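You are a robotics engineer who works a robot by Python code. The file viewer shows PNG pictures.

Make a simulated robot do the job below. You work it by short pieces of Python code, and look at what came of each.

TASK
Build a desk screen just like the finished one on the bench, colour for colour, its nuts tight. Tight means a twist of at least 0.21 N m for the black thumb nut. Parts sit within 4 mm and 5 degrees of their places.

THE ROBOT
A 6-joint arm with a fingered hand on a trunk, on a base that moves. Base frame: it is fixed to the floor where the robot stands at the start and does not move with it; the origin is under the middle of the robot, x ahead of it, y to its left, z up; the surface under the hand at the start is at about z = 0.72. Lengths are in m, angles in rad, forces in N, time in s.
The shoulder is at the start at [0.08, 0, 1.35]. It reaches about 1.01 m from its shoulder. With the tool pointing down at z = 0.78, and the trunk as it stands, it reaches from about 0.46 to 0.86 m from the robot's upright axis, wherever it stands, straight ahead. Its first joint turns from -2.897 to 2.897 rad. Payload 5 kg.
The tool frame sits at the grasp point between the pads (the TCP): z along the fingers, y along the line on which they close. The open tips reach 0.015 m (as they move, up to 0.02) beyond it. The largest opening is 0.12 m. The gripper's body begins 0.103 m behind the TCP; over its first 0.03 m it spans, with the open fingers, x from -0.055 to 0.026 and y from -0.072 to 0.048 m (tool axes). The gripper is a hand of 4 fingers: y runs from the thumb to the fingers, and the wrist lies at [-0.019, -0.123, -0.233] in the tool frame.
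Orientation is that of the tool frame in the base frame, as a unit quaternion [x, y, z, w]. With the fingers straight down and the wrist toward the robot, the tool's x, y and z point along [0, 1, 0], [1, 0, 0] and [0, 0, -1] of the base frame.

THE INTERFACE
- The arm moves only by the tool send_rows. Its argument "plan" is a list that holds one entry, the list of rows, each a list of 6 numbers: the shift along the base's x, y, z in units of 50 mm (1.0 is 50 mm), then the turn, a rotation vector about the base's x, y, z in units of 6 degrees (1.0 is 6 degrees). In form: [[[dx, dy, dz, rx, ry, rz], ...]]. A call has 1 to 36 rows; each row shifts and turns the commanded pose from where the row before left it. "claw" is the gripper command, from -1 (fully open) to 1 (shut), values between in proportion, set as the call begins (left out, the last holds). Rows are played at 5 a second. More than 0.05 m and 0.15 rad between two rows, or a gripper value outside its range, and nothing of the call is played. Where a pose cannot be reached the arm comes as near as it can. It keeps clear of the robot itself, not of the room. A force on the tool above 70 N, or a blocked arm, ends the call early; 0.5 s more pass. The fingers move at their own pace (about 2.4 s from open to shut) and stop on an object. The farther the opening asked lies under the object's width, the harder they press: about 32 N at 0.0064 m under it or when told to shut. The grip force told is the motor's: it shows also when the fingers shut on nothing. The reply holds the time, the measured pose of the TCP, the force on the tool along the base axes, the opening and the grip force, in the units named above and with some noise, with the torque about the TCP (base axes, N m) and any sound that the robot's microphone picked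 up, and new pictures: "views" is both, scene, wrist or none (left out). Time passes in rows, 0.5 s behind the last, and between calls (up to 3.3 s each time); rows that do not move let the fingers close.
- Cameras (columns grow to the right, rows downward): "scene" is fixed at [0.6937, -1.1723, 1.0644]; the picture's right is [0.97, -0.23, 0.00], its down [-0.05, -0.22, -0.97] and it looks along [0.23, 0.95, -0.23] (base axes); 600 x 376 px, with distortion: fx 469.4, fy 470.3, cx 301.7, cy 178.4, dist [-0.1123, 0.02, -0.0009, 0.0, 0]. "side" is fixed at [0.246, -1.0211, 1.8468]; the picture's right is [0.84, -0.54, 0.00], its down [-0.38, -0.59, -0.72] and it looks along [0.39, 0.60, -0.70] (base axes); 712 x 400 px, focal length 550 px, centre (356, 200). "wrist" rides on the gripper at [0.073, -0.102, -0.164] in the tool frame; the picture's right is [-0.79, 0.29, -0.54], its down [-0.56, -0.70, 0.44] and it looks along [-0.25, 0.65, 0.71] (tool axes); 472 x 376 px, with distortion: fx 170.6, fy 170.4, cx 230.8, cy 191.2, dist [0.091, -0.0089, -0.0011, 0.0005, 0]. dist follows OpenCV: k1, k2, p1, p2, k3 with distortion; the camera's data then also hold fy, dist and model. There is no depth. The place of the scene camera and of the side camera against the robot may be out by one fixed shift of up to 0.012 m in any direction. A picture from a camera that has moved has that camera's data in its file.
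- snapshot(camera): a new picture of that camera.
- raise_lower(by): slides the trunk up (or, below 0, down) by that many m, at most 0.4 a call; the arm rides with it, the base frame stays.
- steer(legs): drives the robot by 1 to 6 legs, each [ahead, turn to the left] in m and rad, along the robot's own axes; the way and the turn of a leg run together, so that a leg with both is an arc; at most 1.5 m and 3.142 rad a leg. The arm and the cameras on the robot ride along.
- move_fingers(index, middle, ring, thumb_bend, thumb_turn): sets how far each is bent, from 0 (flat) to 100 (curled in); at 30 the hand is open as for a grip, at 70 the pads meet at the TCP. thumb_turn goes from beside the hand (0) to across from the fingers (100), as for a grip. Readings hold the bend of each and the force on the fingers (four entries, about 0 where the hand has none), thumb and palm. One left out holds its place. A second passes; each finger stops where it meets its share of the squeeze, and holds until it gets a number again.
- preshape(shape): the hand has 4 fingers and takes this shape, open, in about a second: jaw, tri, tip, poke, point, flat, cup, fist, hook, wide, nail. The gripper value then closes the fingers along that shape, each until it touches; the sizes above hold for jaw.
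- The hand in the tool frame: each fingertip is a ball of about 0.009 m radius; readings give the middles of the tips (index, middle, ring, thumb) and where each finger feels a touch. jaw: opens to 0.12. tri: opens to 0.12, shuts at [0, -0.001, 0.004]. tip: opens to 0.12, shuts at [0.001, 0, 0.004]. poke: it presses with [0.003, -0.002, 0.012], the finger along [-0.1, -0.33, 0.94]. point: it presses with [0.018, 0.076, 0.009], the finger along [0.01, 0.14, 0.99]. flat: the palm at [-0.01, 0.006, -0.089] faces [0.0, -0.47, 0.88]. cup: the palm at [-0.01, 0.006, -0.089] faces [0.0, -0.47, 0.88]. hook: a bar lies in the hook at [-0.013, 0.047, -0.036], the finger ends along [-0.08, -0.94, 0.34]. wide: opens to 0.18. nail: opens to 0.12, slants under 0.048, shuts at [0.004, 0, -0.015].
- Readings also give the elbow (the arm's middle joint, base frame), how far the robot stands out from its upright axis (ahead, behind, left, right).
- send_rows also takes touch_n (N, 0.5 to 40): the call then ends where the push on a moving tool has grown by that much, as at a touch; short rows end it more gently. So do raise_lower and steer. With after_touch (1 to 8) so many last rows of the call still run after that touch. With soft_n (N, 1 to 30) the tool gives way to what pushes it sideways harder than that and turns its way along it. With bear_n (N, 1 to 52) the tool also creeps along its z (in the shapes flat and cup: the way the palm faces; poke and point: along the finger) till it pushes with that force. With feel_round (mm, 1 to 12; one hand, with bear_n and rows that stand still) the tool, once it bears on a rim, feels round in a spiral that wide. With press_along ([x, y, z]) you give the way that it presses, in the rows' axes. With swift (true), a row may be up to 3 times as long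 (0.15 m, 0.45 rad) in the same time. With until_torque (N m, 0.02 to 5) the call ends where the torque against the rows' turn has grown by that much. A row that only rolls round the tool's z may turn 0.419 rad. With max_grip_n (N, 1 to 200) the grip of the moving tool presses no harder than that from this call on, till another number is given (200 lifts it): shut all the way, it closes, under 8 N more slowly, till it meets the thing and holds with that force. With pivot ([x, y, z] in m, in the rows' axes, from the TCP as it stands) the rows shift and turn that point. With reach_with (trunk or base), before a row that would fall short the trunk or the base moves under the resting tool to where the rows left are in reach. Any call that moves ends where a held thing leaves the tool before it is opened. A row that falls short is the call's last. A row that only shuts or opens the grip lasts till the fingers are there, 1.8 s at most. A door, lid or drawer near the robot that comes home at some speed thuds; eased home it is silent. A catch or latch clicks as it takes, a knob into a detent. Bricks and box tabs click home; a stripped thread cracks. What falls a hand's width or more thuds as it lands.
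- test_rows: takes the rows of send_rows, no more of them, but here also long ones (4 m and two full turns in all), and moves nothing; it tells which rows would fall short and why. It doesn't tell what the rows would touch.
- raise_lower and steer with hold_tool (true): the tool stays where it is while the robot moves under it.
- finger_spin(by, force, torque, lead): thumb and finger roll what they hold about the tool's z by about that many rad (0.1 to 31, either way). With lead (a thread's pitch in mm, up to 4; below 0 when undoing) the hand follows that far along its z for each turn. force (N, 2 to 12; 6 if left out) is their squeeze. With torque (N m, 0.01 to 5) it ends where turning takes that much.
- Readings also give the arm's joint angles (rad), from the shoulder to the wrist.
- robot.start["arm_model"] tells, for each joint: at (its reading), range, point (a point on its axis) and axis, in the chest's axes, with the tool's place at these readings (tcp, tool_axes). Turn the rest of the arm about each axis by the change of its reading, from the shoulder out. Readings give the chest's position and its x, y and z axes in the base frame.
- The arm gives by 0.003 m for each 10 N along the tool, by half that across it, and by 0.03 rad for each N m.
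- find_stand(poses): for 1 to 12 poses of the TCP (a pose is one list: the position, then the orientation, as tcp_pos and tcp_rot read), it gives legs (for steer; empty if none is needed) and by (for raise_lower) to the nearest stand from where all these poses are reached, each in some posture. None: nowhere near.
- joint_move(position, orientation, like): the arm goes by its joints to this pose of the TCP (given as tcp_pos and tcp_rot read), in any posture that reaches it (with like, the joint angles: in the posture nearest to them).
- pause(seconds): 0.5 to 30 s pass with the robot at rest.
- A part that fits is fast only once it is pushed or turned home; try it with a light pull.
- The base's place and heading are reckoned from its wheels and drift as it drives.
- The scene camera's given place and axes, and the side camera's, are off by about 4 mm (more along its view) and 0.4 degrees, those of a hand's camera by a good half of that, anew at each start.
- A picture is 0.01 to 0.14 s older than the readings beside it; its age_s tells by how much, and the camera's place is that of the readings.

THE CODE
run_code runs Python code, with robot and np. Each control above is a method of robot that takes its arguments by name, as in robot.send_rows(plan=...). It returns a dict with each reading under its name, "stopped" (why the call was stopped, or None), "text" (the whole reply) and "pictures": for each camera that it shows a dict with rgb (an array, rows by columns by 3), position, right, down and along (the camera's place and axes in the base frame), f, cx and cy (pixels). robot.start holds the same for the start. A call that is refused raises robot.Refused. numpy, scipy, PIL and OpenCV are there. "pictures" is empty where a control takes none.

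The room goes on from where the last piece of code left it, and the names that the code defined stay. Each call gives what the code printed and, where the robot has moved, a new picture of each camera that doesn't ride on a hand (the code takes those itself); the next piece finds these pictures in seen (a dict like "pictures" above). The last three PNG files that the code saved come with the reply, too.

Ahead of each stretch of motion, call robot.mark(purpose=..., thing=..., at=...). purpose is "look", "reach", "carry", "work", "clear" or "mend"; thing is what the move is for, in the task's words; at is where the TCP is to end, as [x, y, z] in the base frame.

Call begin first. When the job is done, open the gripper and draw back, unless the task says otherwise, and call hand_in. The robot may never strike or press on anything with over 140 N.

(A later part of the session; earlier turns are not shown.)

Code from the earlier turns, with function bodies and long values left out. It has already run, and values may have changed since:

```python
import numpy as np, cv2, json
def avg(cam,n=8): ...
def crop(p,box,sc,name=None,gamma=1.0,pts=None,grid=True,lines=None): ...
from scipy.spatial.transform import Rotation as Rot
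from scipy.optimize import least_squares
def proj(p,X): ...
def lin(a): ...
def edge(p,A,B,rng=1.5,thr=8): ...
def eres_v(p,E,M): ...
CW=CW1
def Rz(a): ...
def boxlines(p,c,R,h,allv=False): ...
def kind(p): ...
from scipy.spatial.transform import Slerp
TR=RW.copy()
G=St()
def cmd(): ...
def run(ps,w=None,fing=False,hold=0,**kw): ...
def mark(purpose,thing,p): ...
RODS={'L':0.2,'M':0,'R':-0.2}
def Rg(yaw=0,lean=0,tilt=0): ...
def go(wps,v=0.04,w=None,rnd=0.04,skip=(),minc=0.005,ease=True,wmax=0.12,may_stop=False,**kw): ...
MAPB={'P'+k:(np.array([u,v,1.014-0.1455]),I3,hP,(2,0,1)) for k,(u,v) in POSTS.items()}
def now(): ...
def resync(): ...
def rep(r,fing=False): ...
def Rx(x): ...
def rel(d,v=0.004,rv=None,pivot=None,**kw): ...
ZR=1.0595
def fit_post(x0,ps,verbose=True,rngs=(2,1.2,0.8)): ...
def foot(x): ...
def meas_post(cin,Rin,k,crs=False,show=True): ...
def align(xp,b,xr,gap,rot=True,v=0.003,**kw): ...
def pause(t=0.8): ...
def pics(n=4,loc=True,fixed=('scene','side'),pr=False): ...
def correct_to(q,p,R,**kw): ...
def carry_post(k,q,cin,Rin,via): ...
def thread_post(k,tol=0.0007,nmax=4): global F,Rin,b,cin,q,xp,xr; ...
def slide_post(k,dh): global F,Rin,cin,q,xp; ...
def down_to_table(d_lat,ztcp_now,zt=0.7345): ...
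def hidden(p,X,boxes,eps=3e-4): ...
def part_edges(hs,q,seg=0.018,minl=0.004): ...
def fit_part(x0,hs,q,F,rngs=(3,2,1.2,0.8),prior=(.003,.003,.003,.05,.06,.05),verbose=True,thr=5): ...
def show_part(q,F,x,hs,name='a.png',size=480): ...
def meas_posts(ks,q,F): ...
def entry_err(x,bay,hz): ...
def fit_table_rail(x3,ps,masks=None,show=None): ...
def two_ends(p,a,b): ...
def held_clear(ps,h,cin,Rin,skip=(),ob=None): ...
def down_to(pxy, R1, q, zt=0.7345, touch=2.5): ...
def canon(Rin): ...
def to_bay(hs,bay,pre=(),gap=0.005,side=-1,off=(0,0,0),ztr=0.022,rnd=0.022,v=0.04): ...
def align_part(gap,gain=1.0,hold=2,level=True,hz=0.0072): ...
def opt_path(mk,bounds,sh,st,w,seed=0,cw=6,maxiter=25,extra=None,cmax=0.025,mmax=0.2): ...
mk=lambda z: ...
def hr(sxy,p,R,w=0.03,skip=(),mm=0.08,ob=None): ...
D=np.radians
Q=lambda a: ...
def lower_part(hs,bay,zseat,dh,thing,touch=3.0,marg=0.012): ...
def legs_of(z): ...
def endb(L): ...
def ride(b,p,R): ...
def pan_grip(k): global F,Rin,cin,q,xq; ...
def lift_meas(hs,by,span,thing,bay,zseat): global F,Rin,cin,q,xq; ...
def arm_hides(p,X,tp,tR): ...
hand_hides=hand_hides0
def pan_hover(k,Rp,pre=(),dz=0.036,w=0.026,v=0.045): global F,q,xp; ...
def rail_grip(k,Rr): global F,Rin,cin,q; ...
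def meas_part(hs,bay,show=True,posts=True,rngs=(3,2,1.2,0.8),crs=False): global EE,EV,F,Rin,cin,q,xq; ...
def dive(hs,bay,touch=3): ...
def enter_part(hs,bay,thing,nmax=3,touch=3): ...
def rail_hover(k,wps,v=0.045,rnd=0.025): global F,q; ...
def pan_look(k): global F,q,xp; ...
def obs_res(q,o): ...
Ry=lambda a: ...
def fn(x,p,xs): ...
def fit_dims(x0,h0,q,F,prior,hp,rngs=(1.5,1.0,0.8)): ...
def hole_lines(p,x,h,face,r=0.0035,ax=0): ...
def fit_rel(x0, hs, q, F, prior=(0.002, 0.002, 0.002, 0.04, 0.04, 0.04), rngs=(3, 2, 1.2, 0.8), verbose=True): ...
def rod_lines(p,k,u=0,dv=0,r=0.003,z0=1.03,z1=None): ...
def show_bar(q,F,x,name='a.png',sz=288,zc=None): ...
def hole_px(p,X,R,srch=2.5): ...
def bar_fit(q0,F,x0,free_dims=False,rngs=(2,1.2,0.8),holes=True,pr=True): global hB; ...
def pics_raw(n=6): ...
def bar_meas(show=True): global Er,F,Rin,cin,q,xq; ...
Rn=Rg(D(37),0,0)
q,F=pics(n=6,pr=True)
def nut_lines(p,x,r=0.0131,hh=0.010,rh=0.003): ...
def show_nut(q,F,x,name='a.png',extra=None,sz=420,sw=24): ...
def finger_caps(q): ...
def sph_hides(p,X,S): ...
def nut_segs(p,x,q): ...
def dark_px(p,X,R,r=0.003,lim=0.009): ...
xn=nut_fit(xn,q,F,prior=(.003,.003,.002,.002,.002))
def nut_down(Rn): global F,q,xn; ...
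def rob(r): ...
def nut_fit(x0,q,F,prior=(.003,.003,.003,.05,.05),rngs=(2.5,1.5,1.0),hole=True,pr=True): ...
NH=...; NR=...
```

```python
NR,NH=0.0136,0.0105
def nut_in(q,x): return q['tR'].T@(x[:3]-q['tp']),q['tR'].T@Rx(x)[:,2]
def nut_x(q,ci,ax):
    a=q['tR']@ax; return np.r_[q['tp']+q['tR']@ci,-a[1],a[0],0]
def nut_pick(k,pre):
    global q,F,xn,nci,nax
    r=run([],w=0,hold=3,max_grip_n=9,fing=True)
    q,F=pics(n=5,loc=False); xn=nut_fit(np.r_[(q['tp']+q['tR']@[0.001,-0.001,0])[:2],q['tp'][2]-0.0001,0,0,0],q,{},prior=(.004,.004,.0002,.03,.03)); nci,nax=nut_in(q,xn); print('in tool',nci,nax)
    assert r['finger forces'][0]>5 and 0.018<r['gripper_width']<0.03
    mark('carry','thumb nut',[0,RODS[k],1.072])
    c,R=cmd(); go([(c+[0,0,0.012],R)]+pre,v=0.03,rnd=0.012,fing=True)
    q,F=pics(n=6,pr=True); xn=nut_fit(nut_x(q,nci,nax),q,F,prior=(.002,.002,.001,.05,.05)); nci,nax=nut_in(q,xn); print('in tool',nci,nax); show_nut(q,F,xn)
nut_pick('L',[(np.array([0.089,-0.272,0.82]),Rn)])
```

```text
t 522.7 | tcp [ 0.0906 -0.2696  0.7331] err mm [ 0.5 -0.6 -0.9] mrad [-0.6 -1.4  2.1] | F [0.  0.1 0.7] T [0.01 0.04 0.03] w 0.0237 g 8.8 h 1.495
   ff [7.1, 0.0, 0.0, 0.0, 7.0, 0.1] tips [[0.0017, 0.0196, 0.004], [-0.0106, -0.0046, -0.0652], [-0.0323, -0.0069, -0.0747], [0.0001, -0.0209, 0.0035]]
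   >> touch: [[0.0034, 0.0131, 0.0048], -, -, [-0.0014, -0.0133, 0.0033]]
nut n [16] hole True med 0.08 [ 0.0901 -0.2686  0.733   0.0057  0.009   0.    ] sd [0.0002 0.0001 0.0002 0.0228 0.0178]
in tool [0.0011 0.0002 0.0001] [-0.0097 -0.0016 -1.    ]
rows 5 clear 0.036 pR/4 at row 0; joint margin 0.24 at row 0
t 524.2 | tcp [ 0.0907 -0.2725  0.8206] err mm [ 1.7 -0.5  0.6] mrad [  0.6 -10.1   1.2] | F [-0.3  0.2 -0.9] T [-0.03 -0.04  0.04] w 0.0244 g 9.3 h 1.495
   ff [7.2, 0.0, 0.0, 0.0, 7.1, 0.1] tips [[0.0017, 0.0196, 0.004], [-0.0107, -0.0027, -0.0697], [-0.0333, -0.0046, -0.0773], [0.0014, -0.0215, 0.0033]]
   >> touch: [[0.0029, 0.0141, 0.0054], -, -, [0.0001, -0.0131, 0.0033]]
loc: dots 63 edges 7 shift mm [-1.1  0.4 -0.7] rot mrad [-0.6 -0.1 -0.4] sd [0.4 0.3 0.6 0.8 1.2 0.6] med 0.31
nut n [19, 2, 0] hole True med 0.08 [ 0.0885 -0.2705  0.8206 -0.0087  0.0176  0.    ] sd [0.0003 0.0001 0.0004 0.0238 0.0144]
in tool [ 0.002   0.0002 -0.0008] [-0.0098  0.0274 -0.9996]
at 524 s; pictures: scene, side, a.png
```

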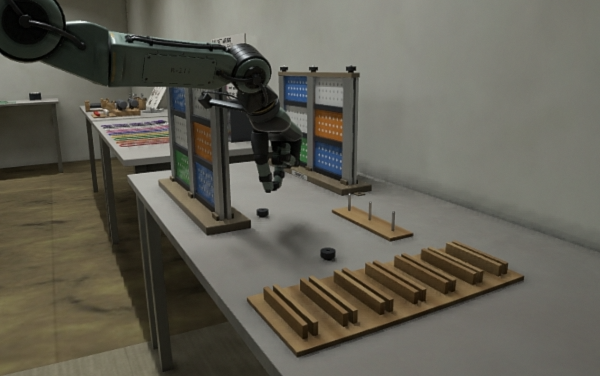

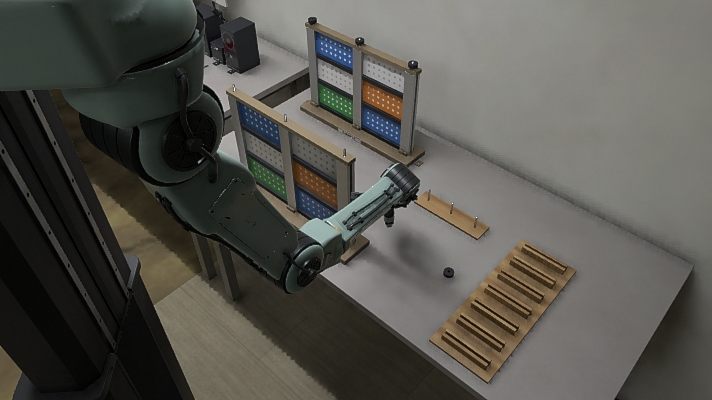

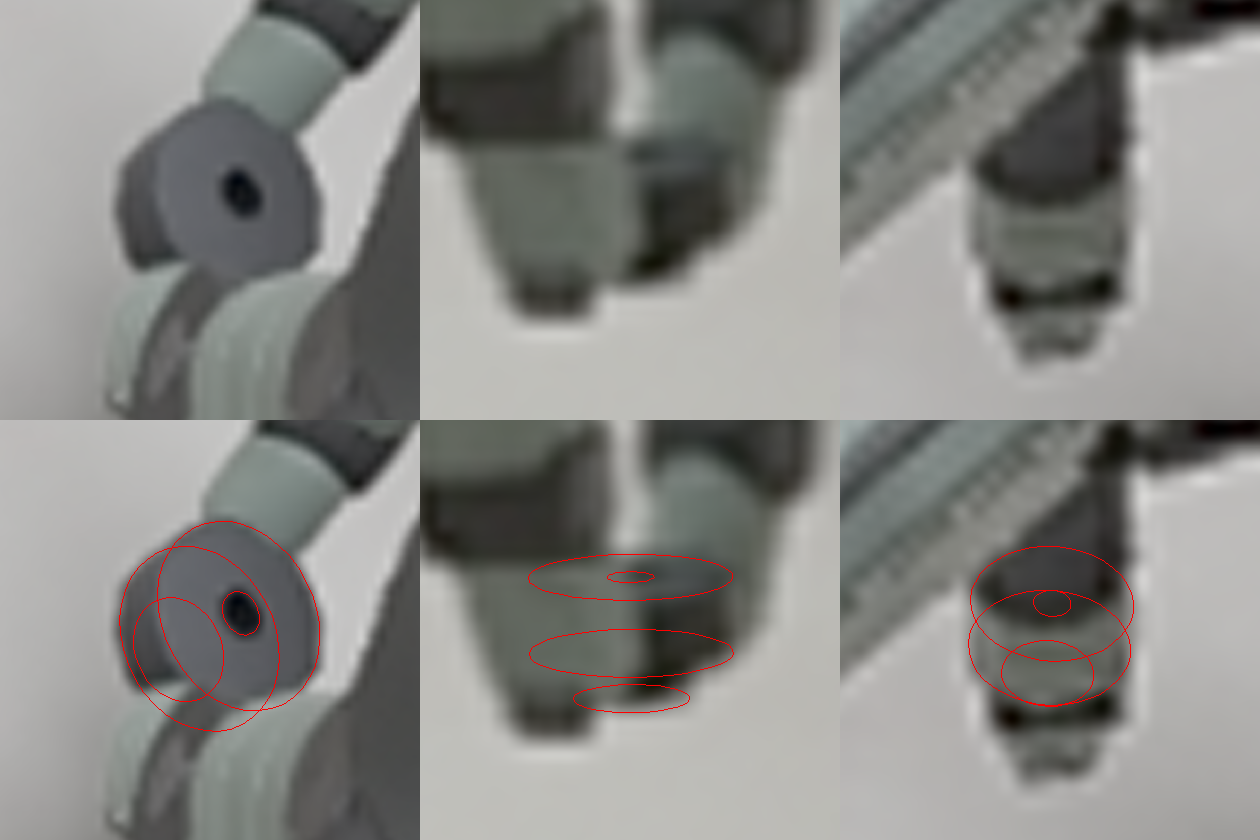

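```python
R0n=Rg(0,0,0)
def nut_to(k,pre,off=(0,0,0),gap=0.005):
    pt=np.array([0,RODS[k],ZR+0.0158+gap])-R0n@nci+np.array(off)
    wp=pre+[(pt+[0.002,-0.012,0.022],R0n),(pt,R0n)]
    go(wp,v=0.045,rnd=0.022,hold=1,fing=True)
def nut_meas(k,show=True,pz=0.001):
    global q,F,xn,nci,nax,En
    q,F=pics(n=8,pr=True); F={c:dict(CW[c],rgb=avg(c,5)['rgb']) for c in F}
    xn=nut_fit(nut_x(q,nci,nax),q,F,prior=(.002,.002,pz,.04,.04)); nci,nax=nut_in(q,xn)
    En=xn[:3]-0.0158*Rx(xn)[:,2]-[0,RODS[k],ZR]; print('in tool',nci,nax,'hub-rod mm',np.round(En*1e3,1),'tool tilt mrad',np.round(Rot.from_matrix(q['tR']@R0n.T).as_rotvec()*1e3))
    if show: show_nut(q,F,xn,extra=lambda p:rod_lines(p,k,z0=1.0376,r=0.0028),sw=30)
nut_to('L',[(np.array([0.085,-0.285,0.99]),Rg(D(30),0,0)),(np.array([0.06,-0.24,1.105]),Rg(D(12),0,0)),(np.array([0.025,0.0,1.105]),R0n)],off=(0,-0.001,0))
nut_meas('L')
crop(q,(0,0,472,376),2.5,'b.png',gamma=0.7,lines=boxlines(q,*MAPB['top'][:3]))
```

```text
rows 19 clear 0.036 top/4 at row 1; joint margin 0.29 at row 18
t 528.6 | tcp [-0.0004  0.196   1.0808] err mm [-0.3 -0.9  1.3] mrad [-3.6 -8.4  3.2] | F [0.  0.1 0. ] T [-0.01 -0.03 -0.01] w 0.0246 g 8.8 h 1.495
   ff [6.8, 0.0, 0.0, 0.1, 6.7, 0.1] tips [[0.0017, 0.0196, 0.004], [-0.0107, -0.0027, -0.0697], [-0.0333, -0.0046, -0.0773], [0.0014, -0.0215, 0.0033]]
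   >> touch: [[0.0027, 0.0146, 0.0043], -, -, [0.0004, -0.0135, 0.0026]]
loc: dots 56 edges 38 shift mm [0.3 1.4 0.1] rot mrad [ 1.2  2.4 -2.1] sd [0.4 0.5 0.4 1.2 0.8 0.5] med 0.26
nut n [17, 3, 6] hole True med 0.09 [ 0.0006  0.1991  1.0801 -0.0141  0.0333  0.    ] sd [0.0002 0.0001 0.0003 0.0169 0.0206]
in tool [0.0017 0.0012 0.0005] [ 0.0116  0.0393 -0.9992] hub-rod mm [ 0.  -1.2  4.8] tool tilt mrad [-2. -6.  1.]
at 529 s; pictures: scene, side, a.png, b.png
```

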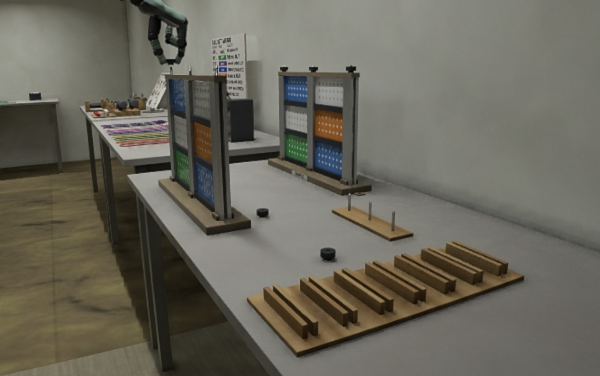

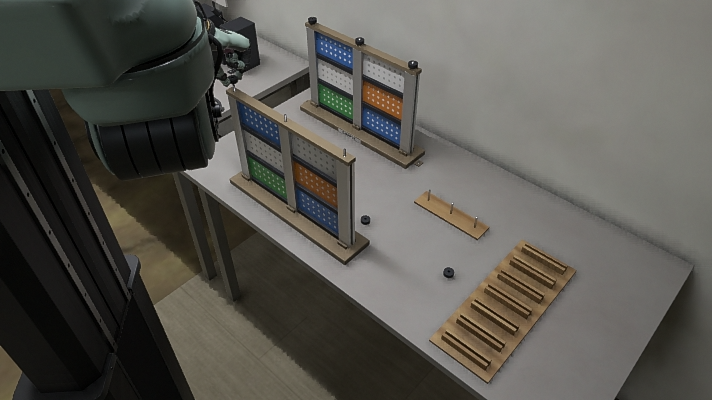

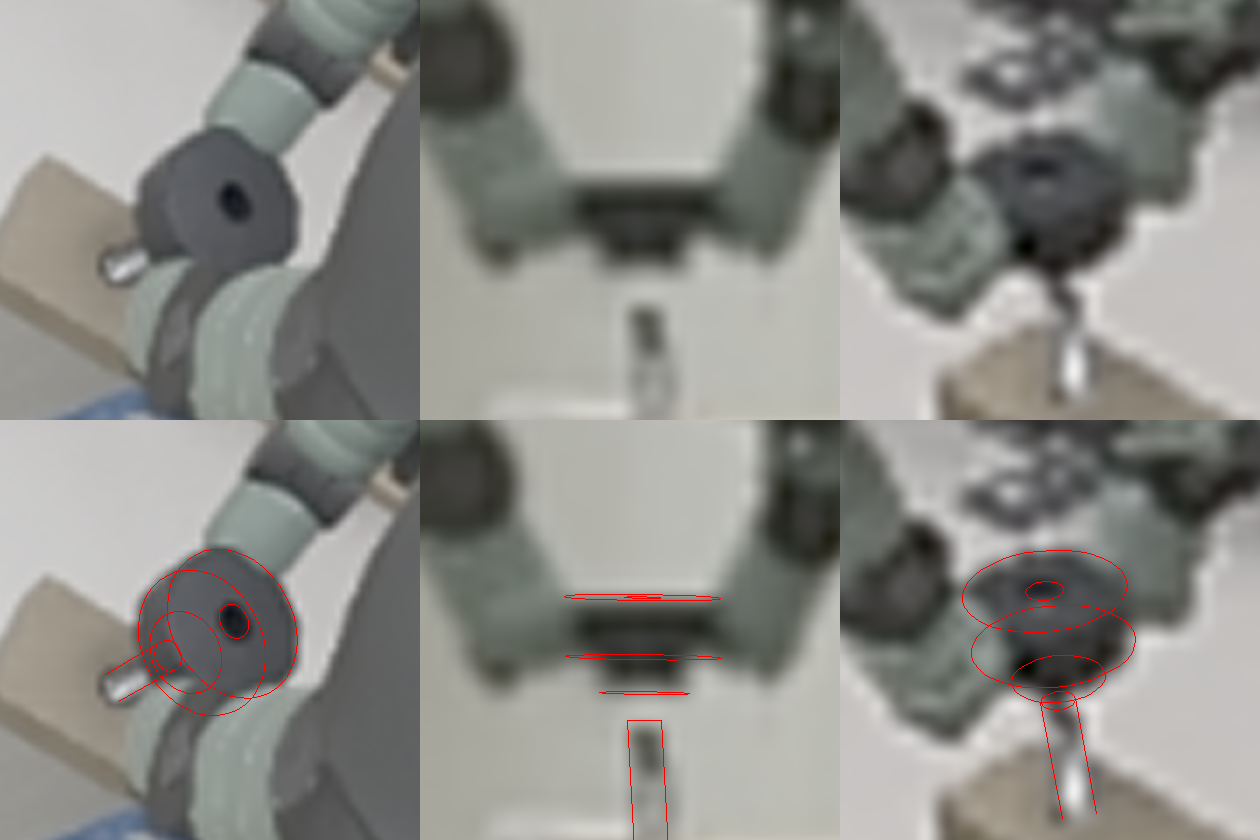

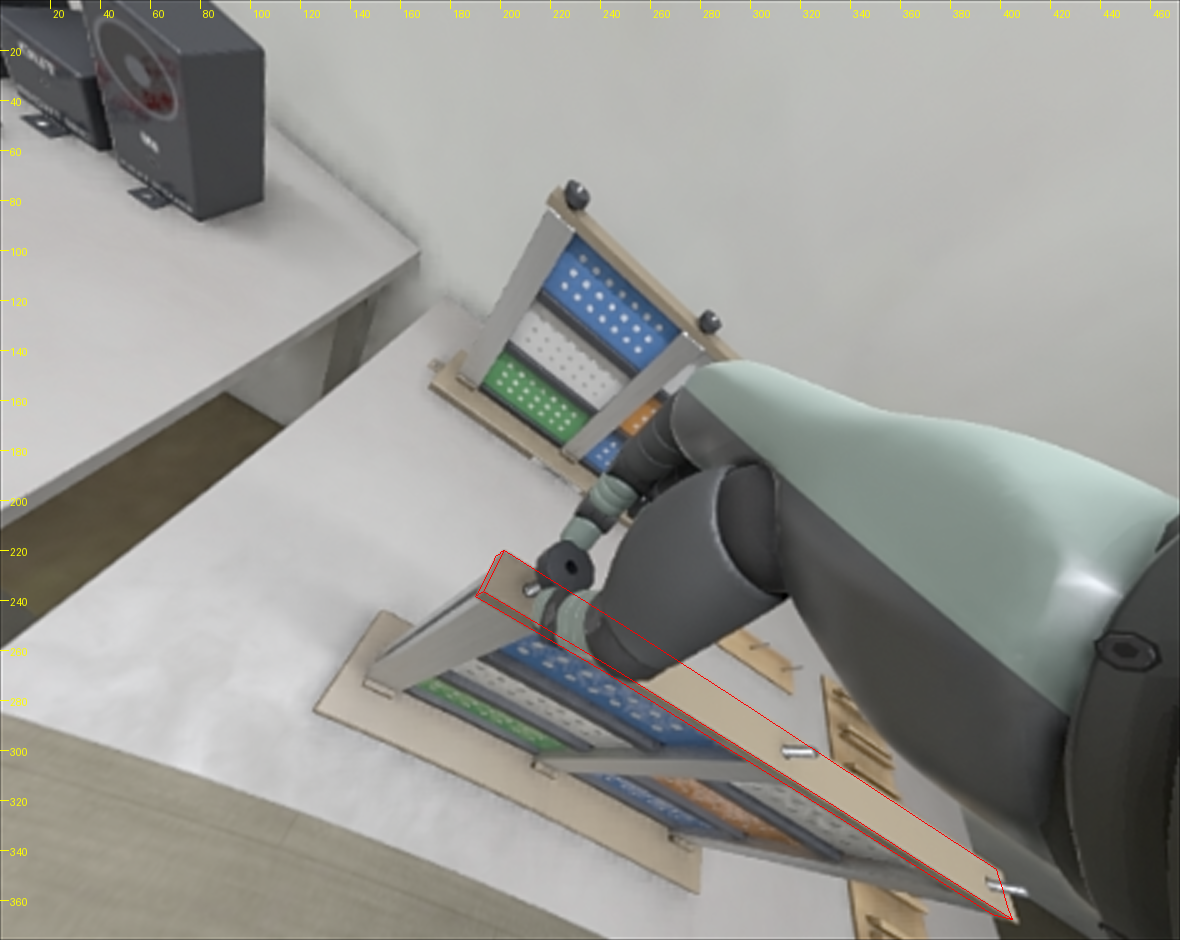

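```python
def nut_seat(k,depth=0.009,touch=2.0):
    c,R=cmd(); e=np.r_[-En[:2],0]; g=En[2]
    zs=np.r_[g*0.3,g*0.6,np.arange(g-0.0005,g+depth,0.0011)]
    r=run([(c+e+[0,0,-z],R) for z in zs],touch_n=touch,fing=True)
    nut_meas(k); return r
r=nut_seat('L')
```

```text
t 531.1 | tcp [-0.0012  0.198   1.0673] err mm [-1.  -0.1  0.9] mrad [-1.3 -8.1  3.7] | F [-0.1 -0.2 -0.3] T [0.02 0.   0.  ] w 0.0246 g 9.2 h 1.495
   ff [6.6, 0.1, 0.0, 0.0, 7.1, 0.1] tips [[0.0017, 0.0196, 0.004], [-0.0107, -0.0027, -0.0697], [-0.0333, -0.0046, -0.0773], [0.0014, -0.0215, 0.0033]]
   >> touch: [[0.0028, 0.0135, 0.0044], -, -, [0.0001, -0.0126, 0.0024]]
loc: dots 56 edges 36 shift mm [2.1 0.6 0.2] rot mrad [ 0.5  2.7 -2.1] sd [0.4 0.4 0.5 1.1 0.9 0.4] med 0.27
nut n [17, 3, 6] hole True med 0.1 [ 0.0017  0.2     1.0665 -0.0174  0.0221  0.    ] sd [0.0002 0.0002 0.0003 0.0175 0.0197]
in tool [0.0015 0.0014 0.0007] [ 0.0166  0.0276 -0.9995] hub-rod mm [ 1.3 -0.2 -8.8] tool tilt mrad [-1. -5.  2.]
at 531 s; pictures: scene, side, a.png
```

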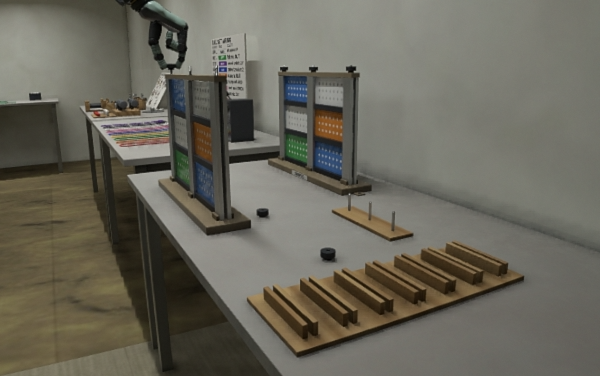

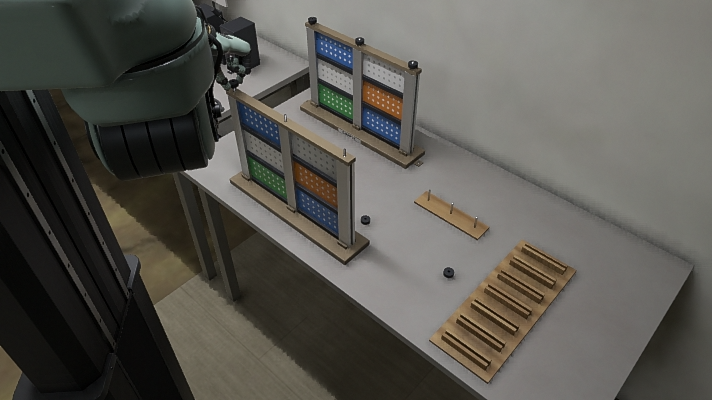

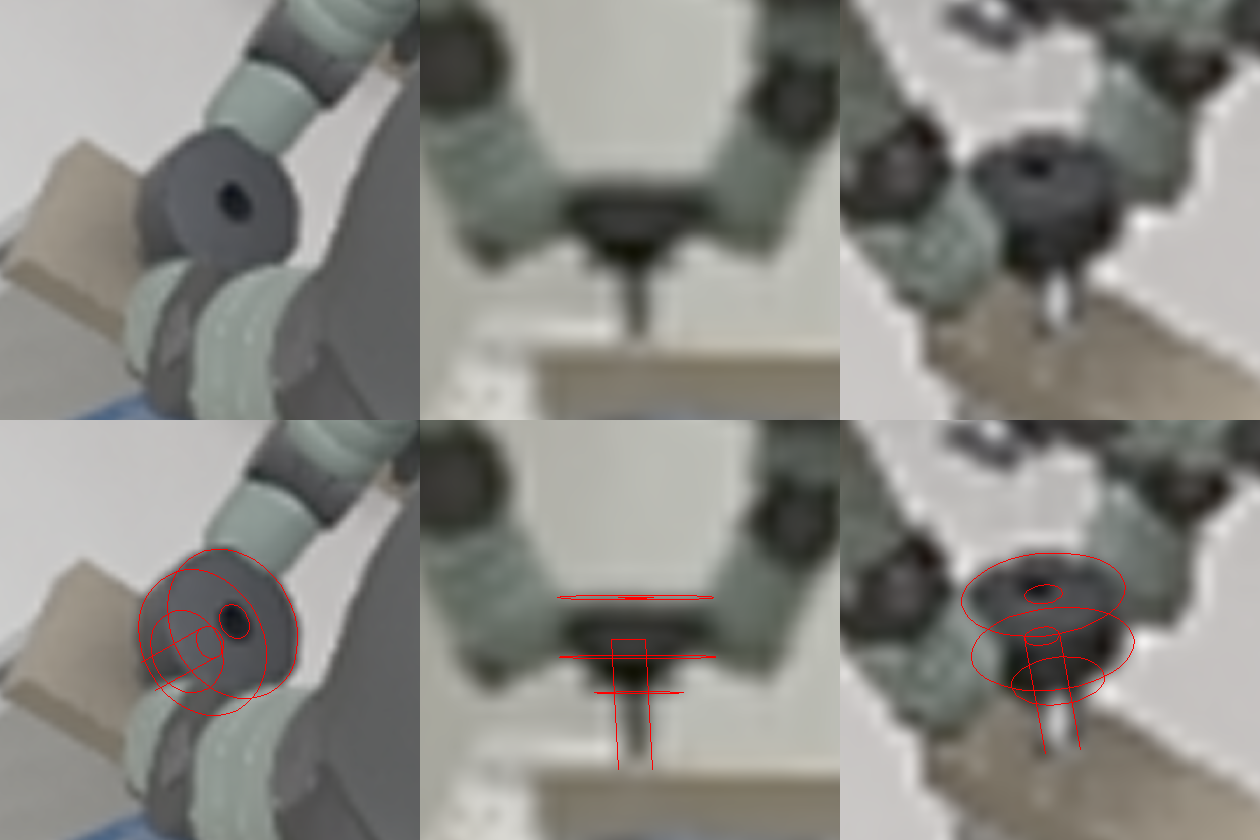

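```python
c,R=cmd(); e=np.array([-0.0004,0.0001,0])
r=run([(c+e+[0,0,-z],R) for z in np.arange(0.001,0.0145,0.0011)],touch_n=2.0,fing=True)
nut_meas('L')
```

```text
t 533.2 | tcp [0.0001 0.1974 1.058 ] err mm [0. 0. 0.] mrad [0. 0. 0.] | F [-0.4 -0.6 -0.4] T [ 0.01 -0.02 -0.02] w 0.0248 g 8.4 h 1.495
   ff [6.9, 0.0, 0.0, 0.0, 6.8, 0.0] tips [[0.0017, 0.0196, 0.004], [-0.0107, -0.0027, -0.0697], [-0.0333, -0.0046, -0.0773], [0.0014, -0.0215, 0.0033]]
   >> touch: [[0.0033, 0.0139, 0.0047], -, -, [-0.0006, -0.0136, 0.0033]]
   >> stopped in row 8: the force on the tool changed by as much as was asked; the commanded pose now lies on the row's line, as far along as the tool got
loc: dots 56 edges 36 shift mm [0.3 0.6 1.5] rot mrad [ 1.7  2.8 -2. ] sd [0.3 0.4 0.4 1.1 0.7 0.4] med 0.21
nut n [18, 3, 6] hole True med 0.11 [ 0.0014  0.1995  1.0582 -0.0271  0.0225  0.    ] sd [0.0003 0.0002 0.0003 0.0173 0.0201]
in tool [0.0014 0.0016 0.0009] [ 0.0261  0.0288 -0.9992] hub-rod mm [  1.  -1. -17.] tool tilt mrad [-1. -6.  1.]
at 533 s; pictures: scene, side, a.png
```

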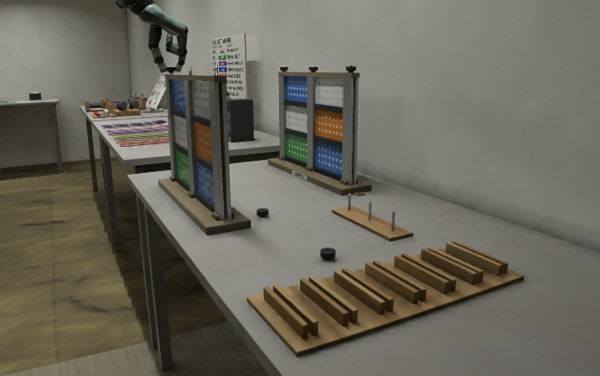

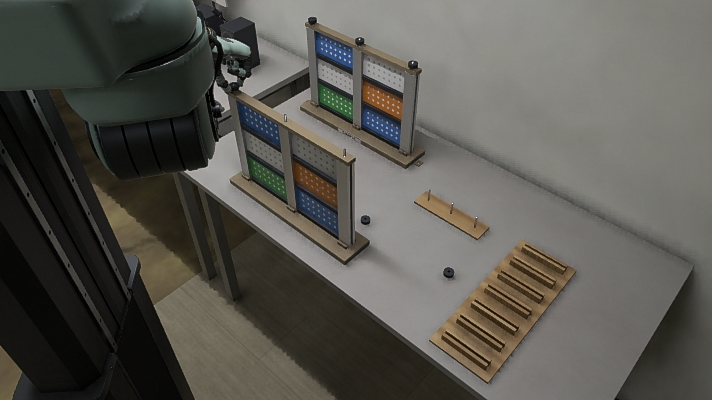

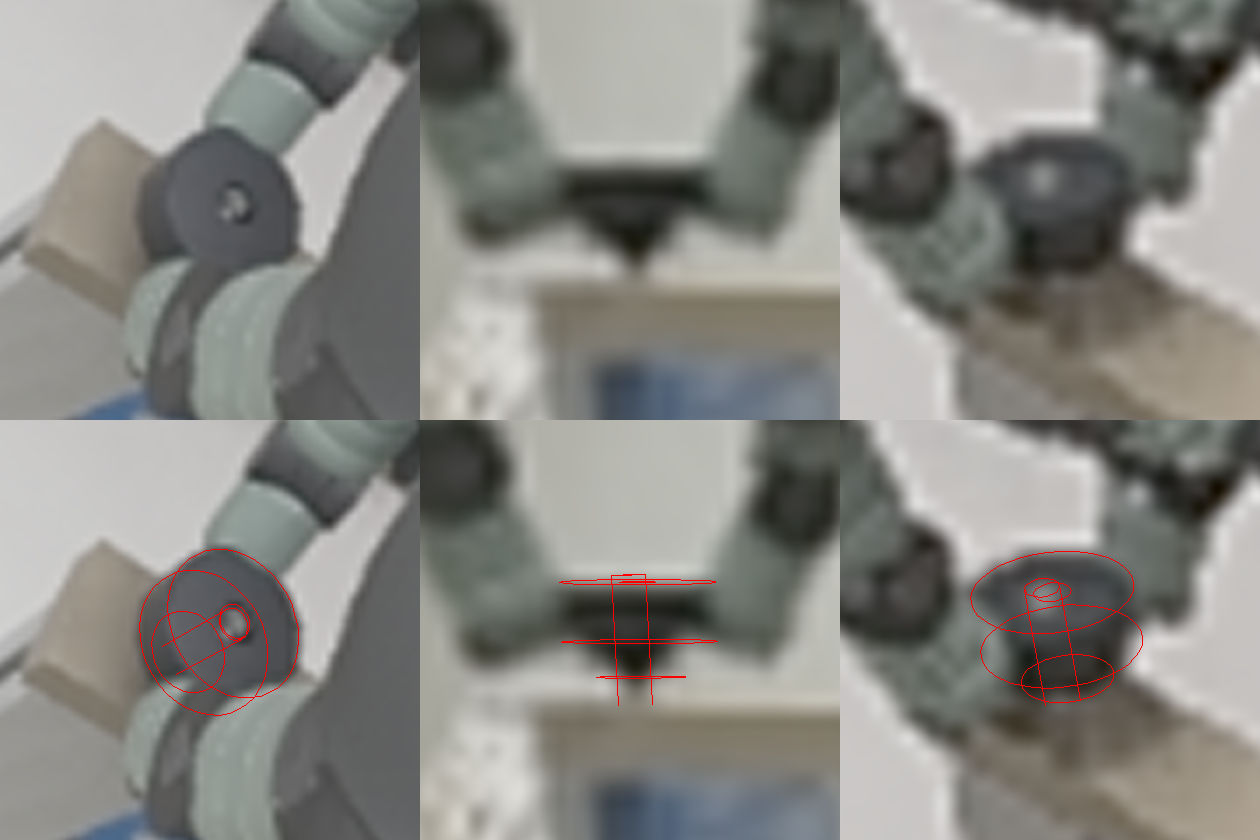

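```python
mark('work','thumb nut',[0,0.2,1.053])
z0n=xn[2]
r=robot.finger_spin(by=9.4,force=6,torque=0.3,lead=1.0); G.r=r; resync(); rep(r,True); print(r['text'])
q,F=pics(n=8,pr=True); F={c:dict(CW[c],rgb=avg(c,6)['rgb']) for c in F}
xn=nut_fit(np.r_[0.0005,0.2,z0n-0.0015,0,0,0],q,F,prior=(.0005,.0005,.003,.01,.01),hole=False); show_nut(q,F,xn,sw=30); print(xn[2]-z0n,nut_in(q,xn))
```

```text
t 559.6 | tcp [-0.0004  0.197   1.0579] err mm [0. 0. 0.] mrad [0. 0. 0.] | F [ 1.1  0.3 -0.1] T [0.01 0.01 0.01] w 0.028 g 0.0 h 1.495
   ff [0.0, 0.0, 0.0, 0.1, 0.0, 0.0] tips [[0.0072, 0.0222, 0.0049], [-0.0111, -0.0045, -0.0612], [-0.0337, -0.007, -0.0706], [-0.0052, -0.0242, 0.0029]]
   >> fingers rolled: 9.407
   >> strokes: 13
t: 559.6
tcp_pos: [0.6415, 0.1917, 1.0589]
tcp_rot: [0.604, 0.797, 0.003, 0.003]
wrist_force: [1.0, 0.6, -0.1]
ft_torque: [0.01, 0.01, 0.01]
gripper_width: 0.028
finger_force: 0.0
shape: tip
bend: [60.0, 96.0, 98.0, 62.0, 100.0]
finger forces: [0.0, 0.0, 0.0, 0.1, 0.0, 0.0]
fingertips: [[0.0072, 0.0222, 0.0049], [-0.0111, -0.0045, -0.0612], [-0.0337, -0.007, -0.0706], [-0.0052, -0.0242, 0.0029]]
joint angles: [-1.759, 0.874, 0.0, 0.883, -0.548, -1.395, 0.993]
elbow: [0.4246, -0.1836, 1.2666]
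trunk travel left (down, up): [-0.776, 0.064]
robot x, y, heading: [0.2544, -0.4724, -0.485]
stands out: [0.296, 0.296, 0.819, 0.338]
chest position: [0.2544, -0.4708, 1.4966]
chest axes: [[0.8833, -0.4689, 0.0], [0.4689, 0.8833, -0.0003], [0.0001, 0.0002, 1.0]]
fingers rolled: 9.407
strokes: 13
loc: dots 56 edges 36 shift mm [-0.   0.9  0.4] rot mrad [0.5 1.2 0.5] sd [0.4 0.4 0.4 1.1 0.8 0.5] med 0.27
nut n [29, 3, 6] hole False med 0.1 [ 0.0008  0.1994  1.0562 -0.0043 -0.0019  0.    ] sd [0.0002 0.0001 0.0003 0.0087 0.0085]
-0.002087465037716285 (array([0.0014, 0.0013, 0.002 ]), array([ 0.0039,  0.0042, -1.    ]))
at 560 s; pictures: scene, side, a.png
```

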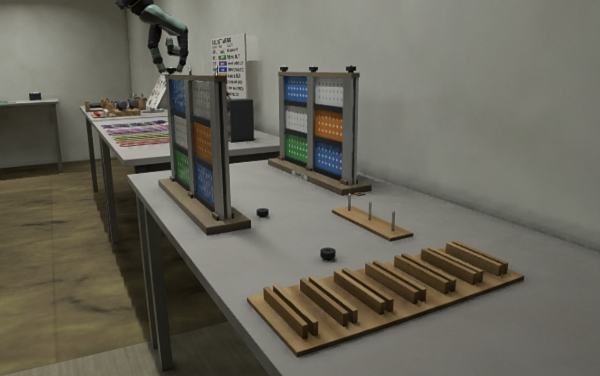

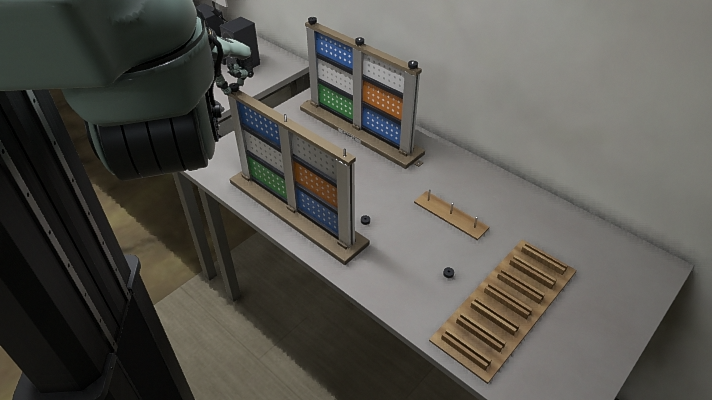

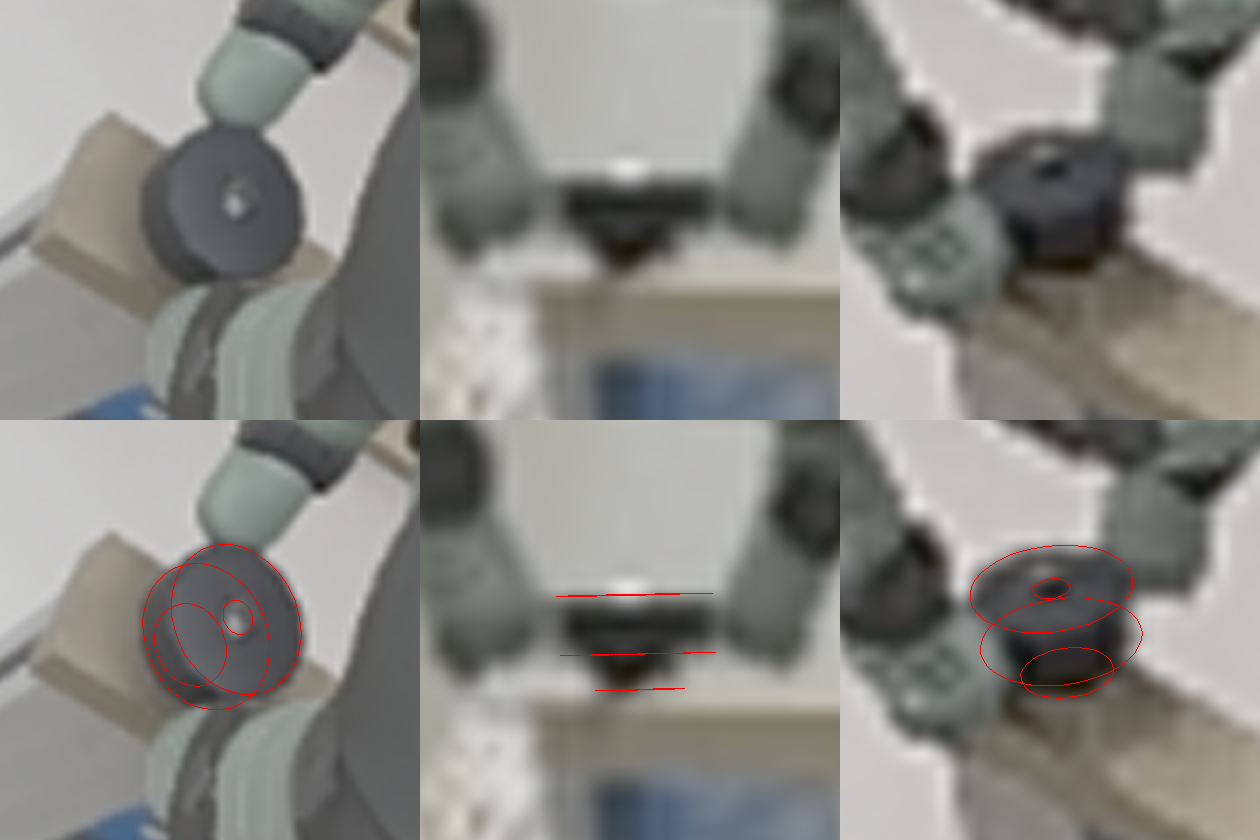

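```python
rel([0.0015,0.0004,-0.0028],v=0.002,hold=1)
z1n=xn[2]
r=robot.finger_spin(by=22,force=8,torque=0.3,lead=1.2); G.r=r; resync(); rep(r,True)
def nut_look(k,z):
    global q,F,xn
    q,F=pics(n=8,pr=True); F={c:dict(CW[c],rgb=avg(c,6)['rgb']) for c in F}
    xn=nut_fit(np.r_[0.0005,RODS[k],z,0,0,0],q,F,prior=(.0005,.0005,.003,.01,.01),hole=False); show_nut(q,F,xn,sw=30); print('top',xn[2],nut_in(q,xn)[0],'yaw',Rot.from_matrix(q['tR']@R0n.T).as_rotvec())
nut_look('L',1.054)
```

```text
rows 2 clear 0.021 rodL/17 at row 1; joint margin 0.27 at row 1
t 560.3 | tcp [0.0019 0.1986 1.0538] err mm [ 0.8  1.2 -1.4] mrad [-1.6 -1.   2.8] | F [ 0.1  0.4 -0.5] T [0.01 0.01 0.01] w 0.0311 g 0.0 h 1.495
t 612.5 | tcp [-0.0028  0.1943  1.0545] err mm [-1.2 -3.   0.5] mrad [-1.2  0.4  1.6] | F [3.3 4.3 0.2] T [0.02 0.   0.02] w 0.031 g 8.7 h 1.495
   ff [7.1, 0.0, 0.1, 0.0, 2.7, 0.1] tips [[-0.0003, 0.0264, 0.0053], [-0.0113, -0.0036, -0.0676], [-0.0329, -0.0067, -0.0753], [0.0002, -0.0186, 0.0014]]
   >> touch: [[-0.0007, 0.0276, 0.015], -, -, [-0.0002, -0.0096, 0.002]]
   >> fingers rolled: 10.367
   >> strokes: 13
   >> stopped: the grip shut on nothing
loc: dots 54 edges 14 shift mm [-0.9  1.7 -0.1] rot mrad [0.3 1.3 2. ] sd [0.3 0.5 0.4 0.9 0.7 0.7] med 0.27
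nut n [20, 2, 0] hole False med 0.11 [ 0.0004  0.1998  1.0538 -0.0022  0.0029  0.    ] sd [0.0003 0.0002 0.0004 0.0096 0.0088]
top 1.0537848086907646 [-0.0022  0.0053  0.0005] yaw [-0.0165 -0.0142  1.0502]
at 613 s; pictures: scene, side, a.png
```

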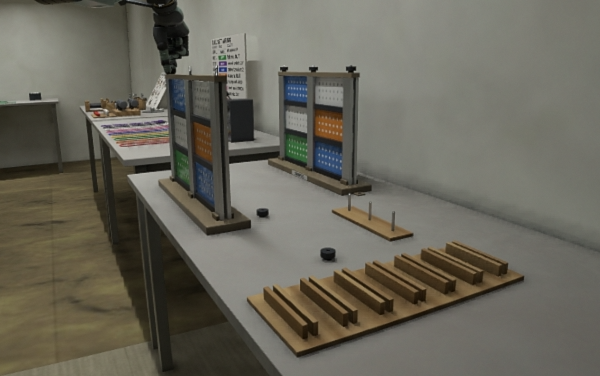

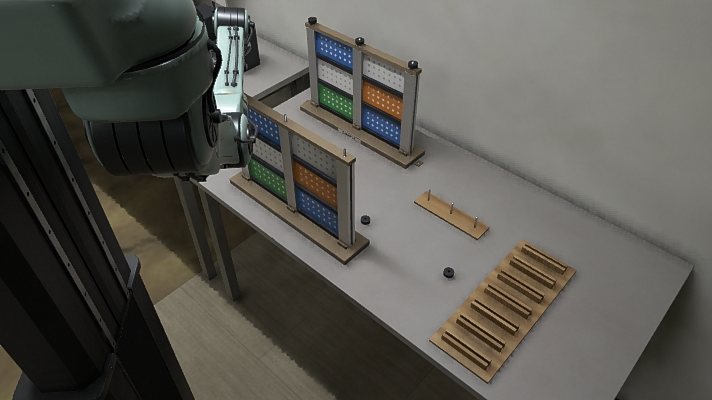

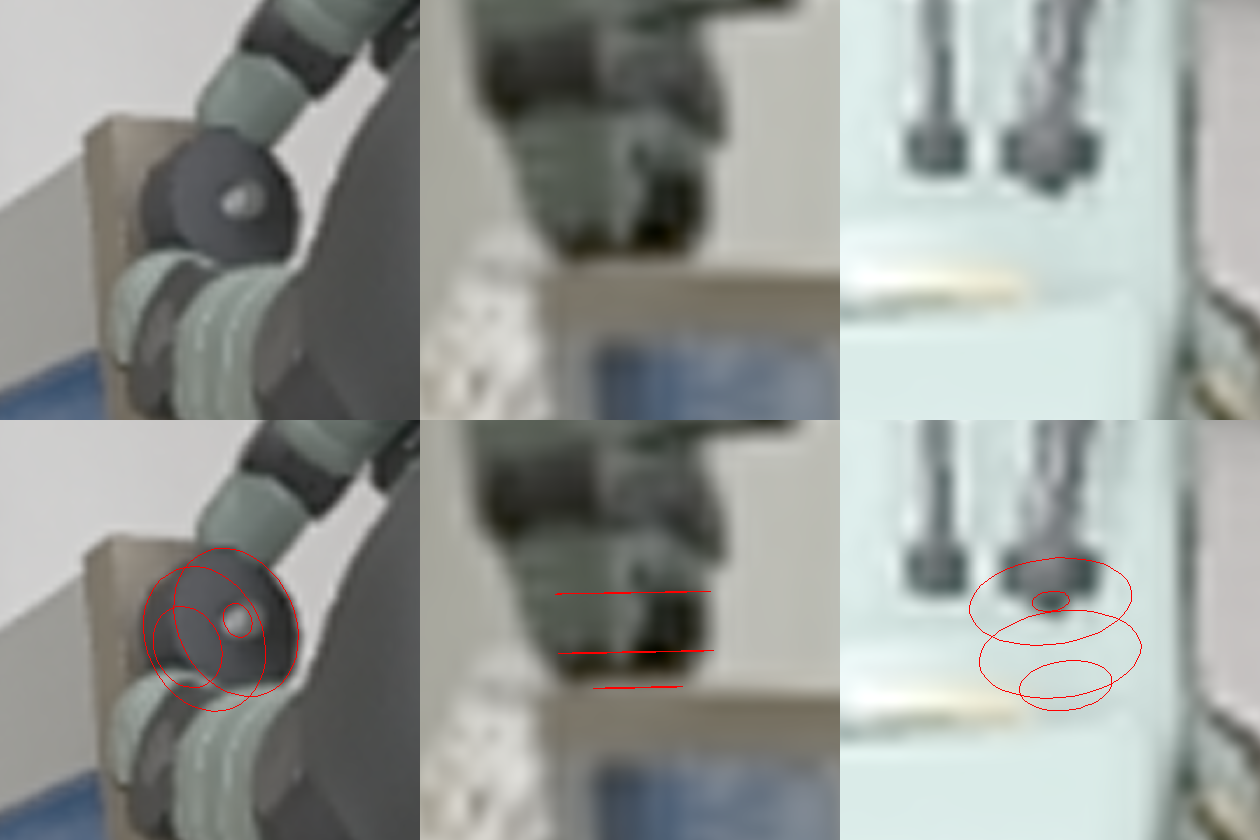

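```python
mark('mend','thumb nut',[0,0.2,1.053])
c,R=cmd(); run([(c+[0,0,0.0015],R)],w=0.04,hold=2,fing=True)
nut_look('L',1.0538)
Ra=Rg(D(28),0,0); tg=np.r_[xn[:2],xn[2]-0.0012]-Ra@[0.0005,-0.001,0]
c,R=cmd(); d=tg-q['tp']; R1=Ra@q['tR'].T@R
go([(c+[d[0],d[1],0.0003],Slerp([0,1],Rot.from_matrix([R,R1]))(0.8).as_matrix()),(c+d,R1)],v=0.01,wmax=0.1,rnd=0.003,minc=-1,hold=1,fing=True)
nut_look('L',1.0538)
```

```text
t 613.8 | tcp [-0.0041  0.1943  1.0555] err mm [-2.4 -3.   0. ] mrad [-1.8  1.5  1.1] | F [-0.1  0.9 -0.4] T [-0.03 -0.   -0.  ] w 0.0392 g 0.0 h 1.495
   ff [0.0, 0.1, 0.1, 0.0, 0.0, 0.0] tips [[0.0003, 0.0286, 0.0033], [-0.0107, -0.003, -0.0693], [-0.0328, -0.006, -0.0771], [0.001, -0.0219, 0.0019]]
loc: dots 54 edges 12 shift mm [-0.7  0.1 -0.5] rot mrad [-0.4  0.7  1.4] sd [0.3 0.5 0.5 0.9 0.8 0.8] med 0.29
nut n [24, 3, 0] hole False med 0.1 [ 0.0004  0.1998  1.0538 -0.0007 -0.0012  0.    ] sd [0.0003 0.0002 0.0004 0.0092 0.0085]
top 1.053827217992247 [-0.002   0.0073  0.0012] yaw [-0.0174 -0.013   1.0491]
rows 8 clear 0.019 rodL/17 at row 7; joint margin 0.34 at row 7
t 615.9 | tcp [0.0015 0.1989 1.0531] err mm [-3.4 -3.8 -0. ] mrad [2.2 1.7 0. ] | F [ 1.2 -0.4  1.1] T [-0.02 -0.01  0.04] w 0.0393 g 0.1 h 1.495
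   ff [0.1, 0.1, 0.0, 0.0, 0.0, 0.0] tips [[0.001, 0.0291, 0.0053], [-0.0114, -0.0049, -0.0563], [-0.0331, -0.0082, -0.0658], [-0.0001, -0.0288, 0.003]]
loc: dots 0 edges 16 shift mm [0.4 0.5 0.8] rot mrad [0.9 3.3 3.4] sd [1.6 0.7 1.8 2.2 3.3 1.5] med 0.52
nut n [29, 4, 6] hole False med 0.14 [ 0.0006  0.1996  1.054  -0.0014  0.0028  0.    ] sd [0.0003 0.0001 0.0003 0.0091 0.008 ]
top 1.0540473034056315 [ 0.0001 -0.0008 -0.0005] yaw [0.0042 0.001  0.4895]
at 616 s; pictures: scene, side, a.png
```

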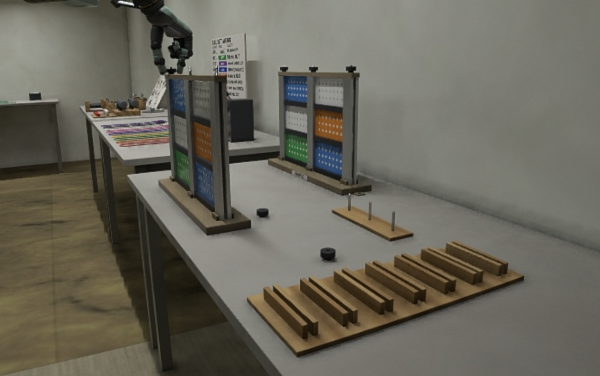

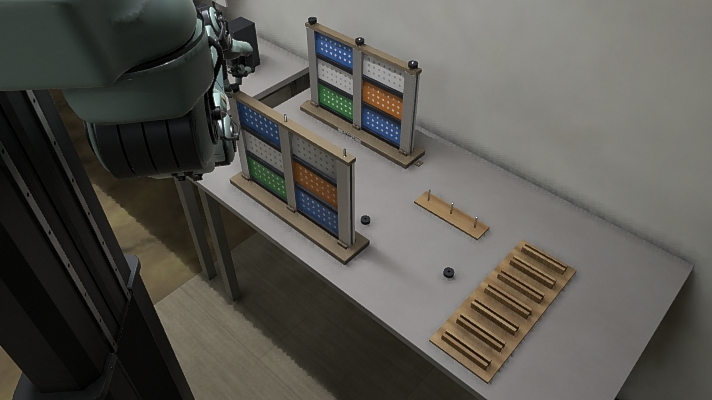

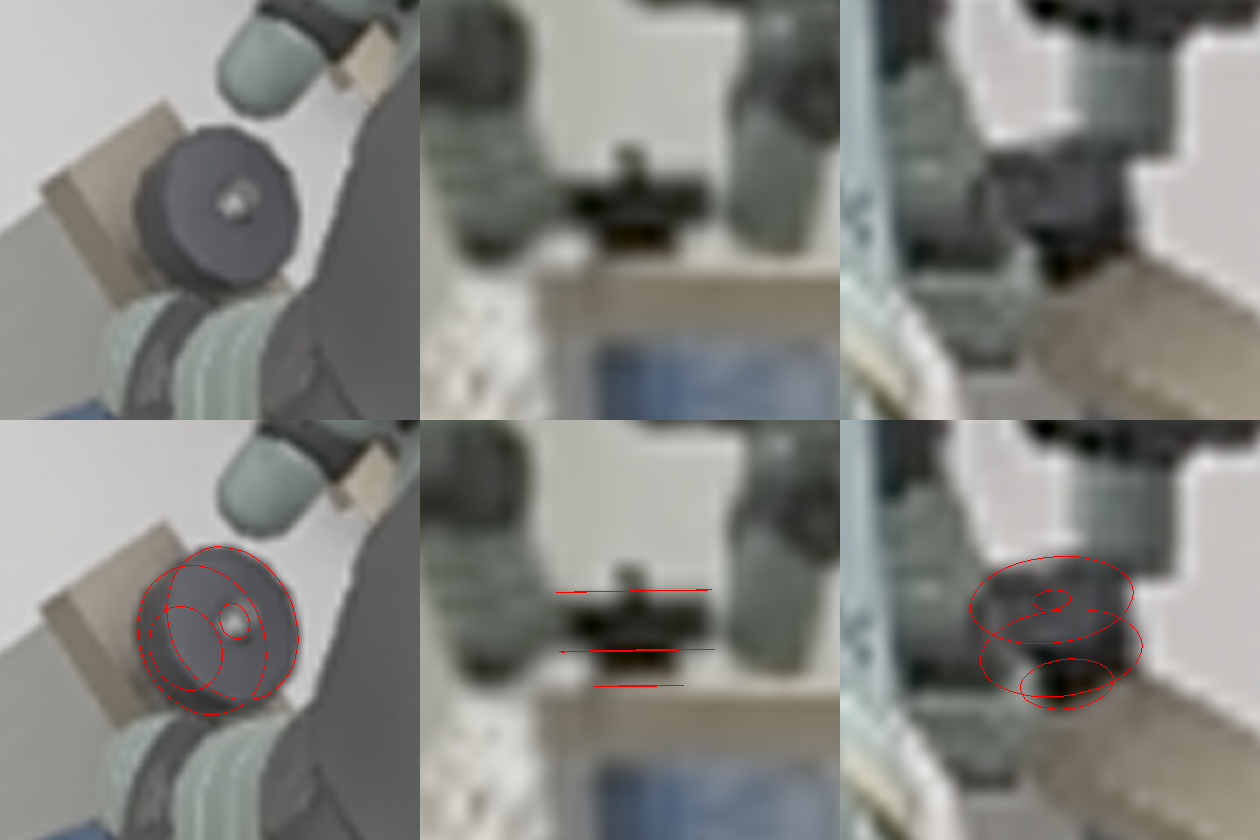

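```python
mark('work','thumb nut',[0,0.2,1.053])
def nut_twist(a=0.98,step=0.04,tq=0.27,grip=200):
    r=run([],w=0,hold=4,max_grip_n=grip,fing=True); T0=TR.T@np.array(r['ft_torque'])
    assert min(r['finger forces'][0],r['finger forces'][4])>10
    c,R=cmd(); n=int(np.ceil(a/step))
    r=run([(c,Rz(-a*(i+1)/n)@R) for i in range(n)],until_torque=tq,fing=True)
    print('turned',Rot.from_matrix(G.now[1]@R.T).as_rotvec()[2],'torque',(TR.T@np.array(r['ft_torque']))[2],'before',T0[2]); return r
r=nut_twist(); nut_look('L',1.0535)
```

```text
t 618.0 | tcp [0.0035 0.198  1.0536] err mm [-1.3 -4.7  0.5] mrad [ 1.8 -0.7 -2.6] | F [ 0.5 -0.4  0.1] T [-0.01 -0.05 -0.12] w 0.0176 g 31.7 h 1.495
   ff [29.7, 0.1, 0.0, 0.0, 29.7, 0.1] tips [[0.0029, 0.0167, 0.0047], [-0.0108, -0.0043, -0.0676], [-0.0329, -0.0069, -0.0758], [0.0002, -0.0205, 0.0037]]
   >> touch: [[0.0028, 0.011, 0.005], -, -, [-0.0008, -0.0148, 0.0032]]
t 621.4 | tcp [0.0025 0.2    1.0528] err mm [0. 0. 0.] mrad [0. 0. 0.] | F [ 0.9  0.7 -0.2] T [ 0.01 -0.02  0.28] w 0.0162 g 31.8 h 1.495
   ff [32.5, 0.0, 0.0, 0.1, 32.3, 0.0] tips [[0.0018, 0.0155, 0.0053], [-0.0116, -0.0027, -0.0691], [-0.033, -0.005, -0.0771], [-0.0005, -0.0219, 0.0035]]
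   >> touch: [[0.0014, 0.0103, 0.0045], -, -, [-0.0003, -0.0159, 0.0028]]
   >> stopped in row 11: the torque grew by the amount asked; the commanded pose is now the measured one
turned -0.36597245928235367 torque 0.2799951905981701 before -0.12001325775976963
loc: dots 51 edges 21 shift mm [0.1 1.  0.5] rot mrad [-1.4  2.8 -1.6] sd [0.4 0.5 0.5 1.2 0.9 0.5] med 0.24
nut n [17, 2, 3] hole False med 0.11 [ 0.0009  0.1999  1.0537 -0.0019  0.0001  0.    ] sd [0.0003 0.0001 0.0003 0.0089 0.009 ]
top 1.0537301991280839 [-0.0005 -0.0013 -0.0006] yaw [-0.0035  0.0003  0.1186]
at 621 s; pictures: scene, side, a.png
```

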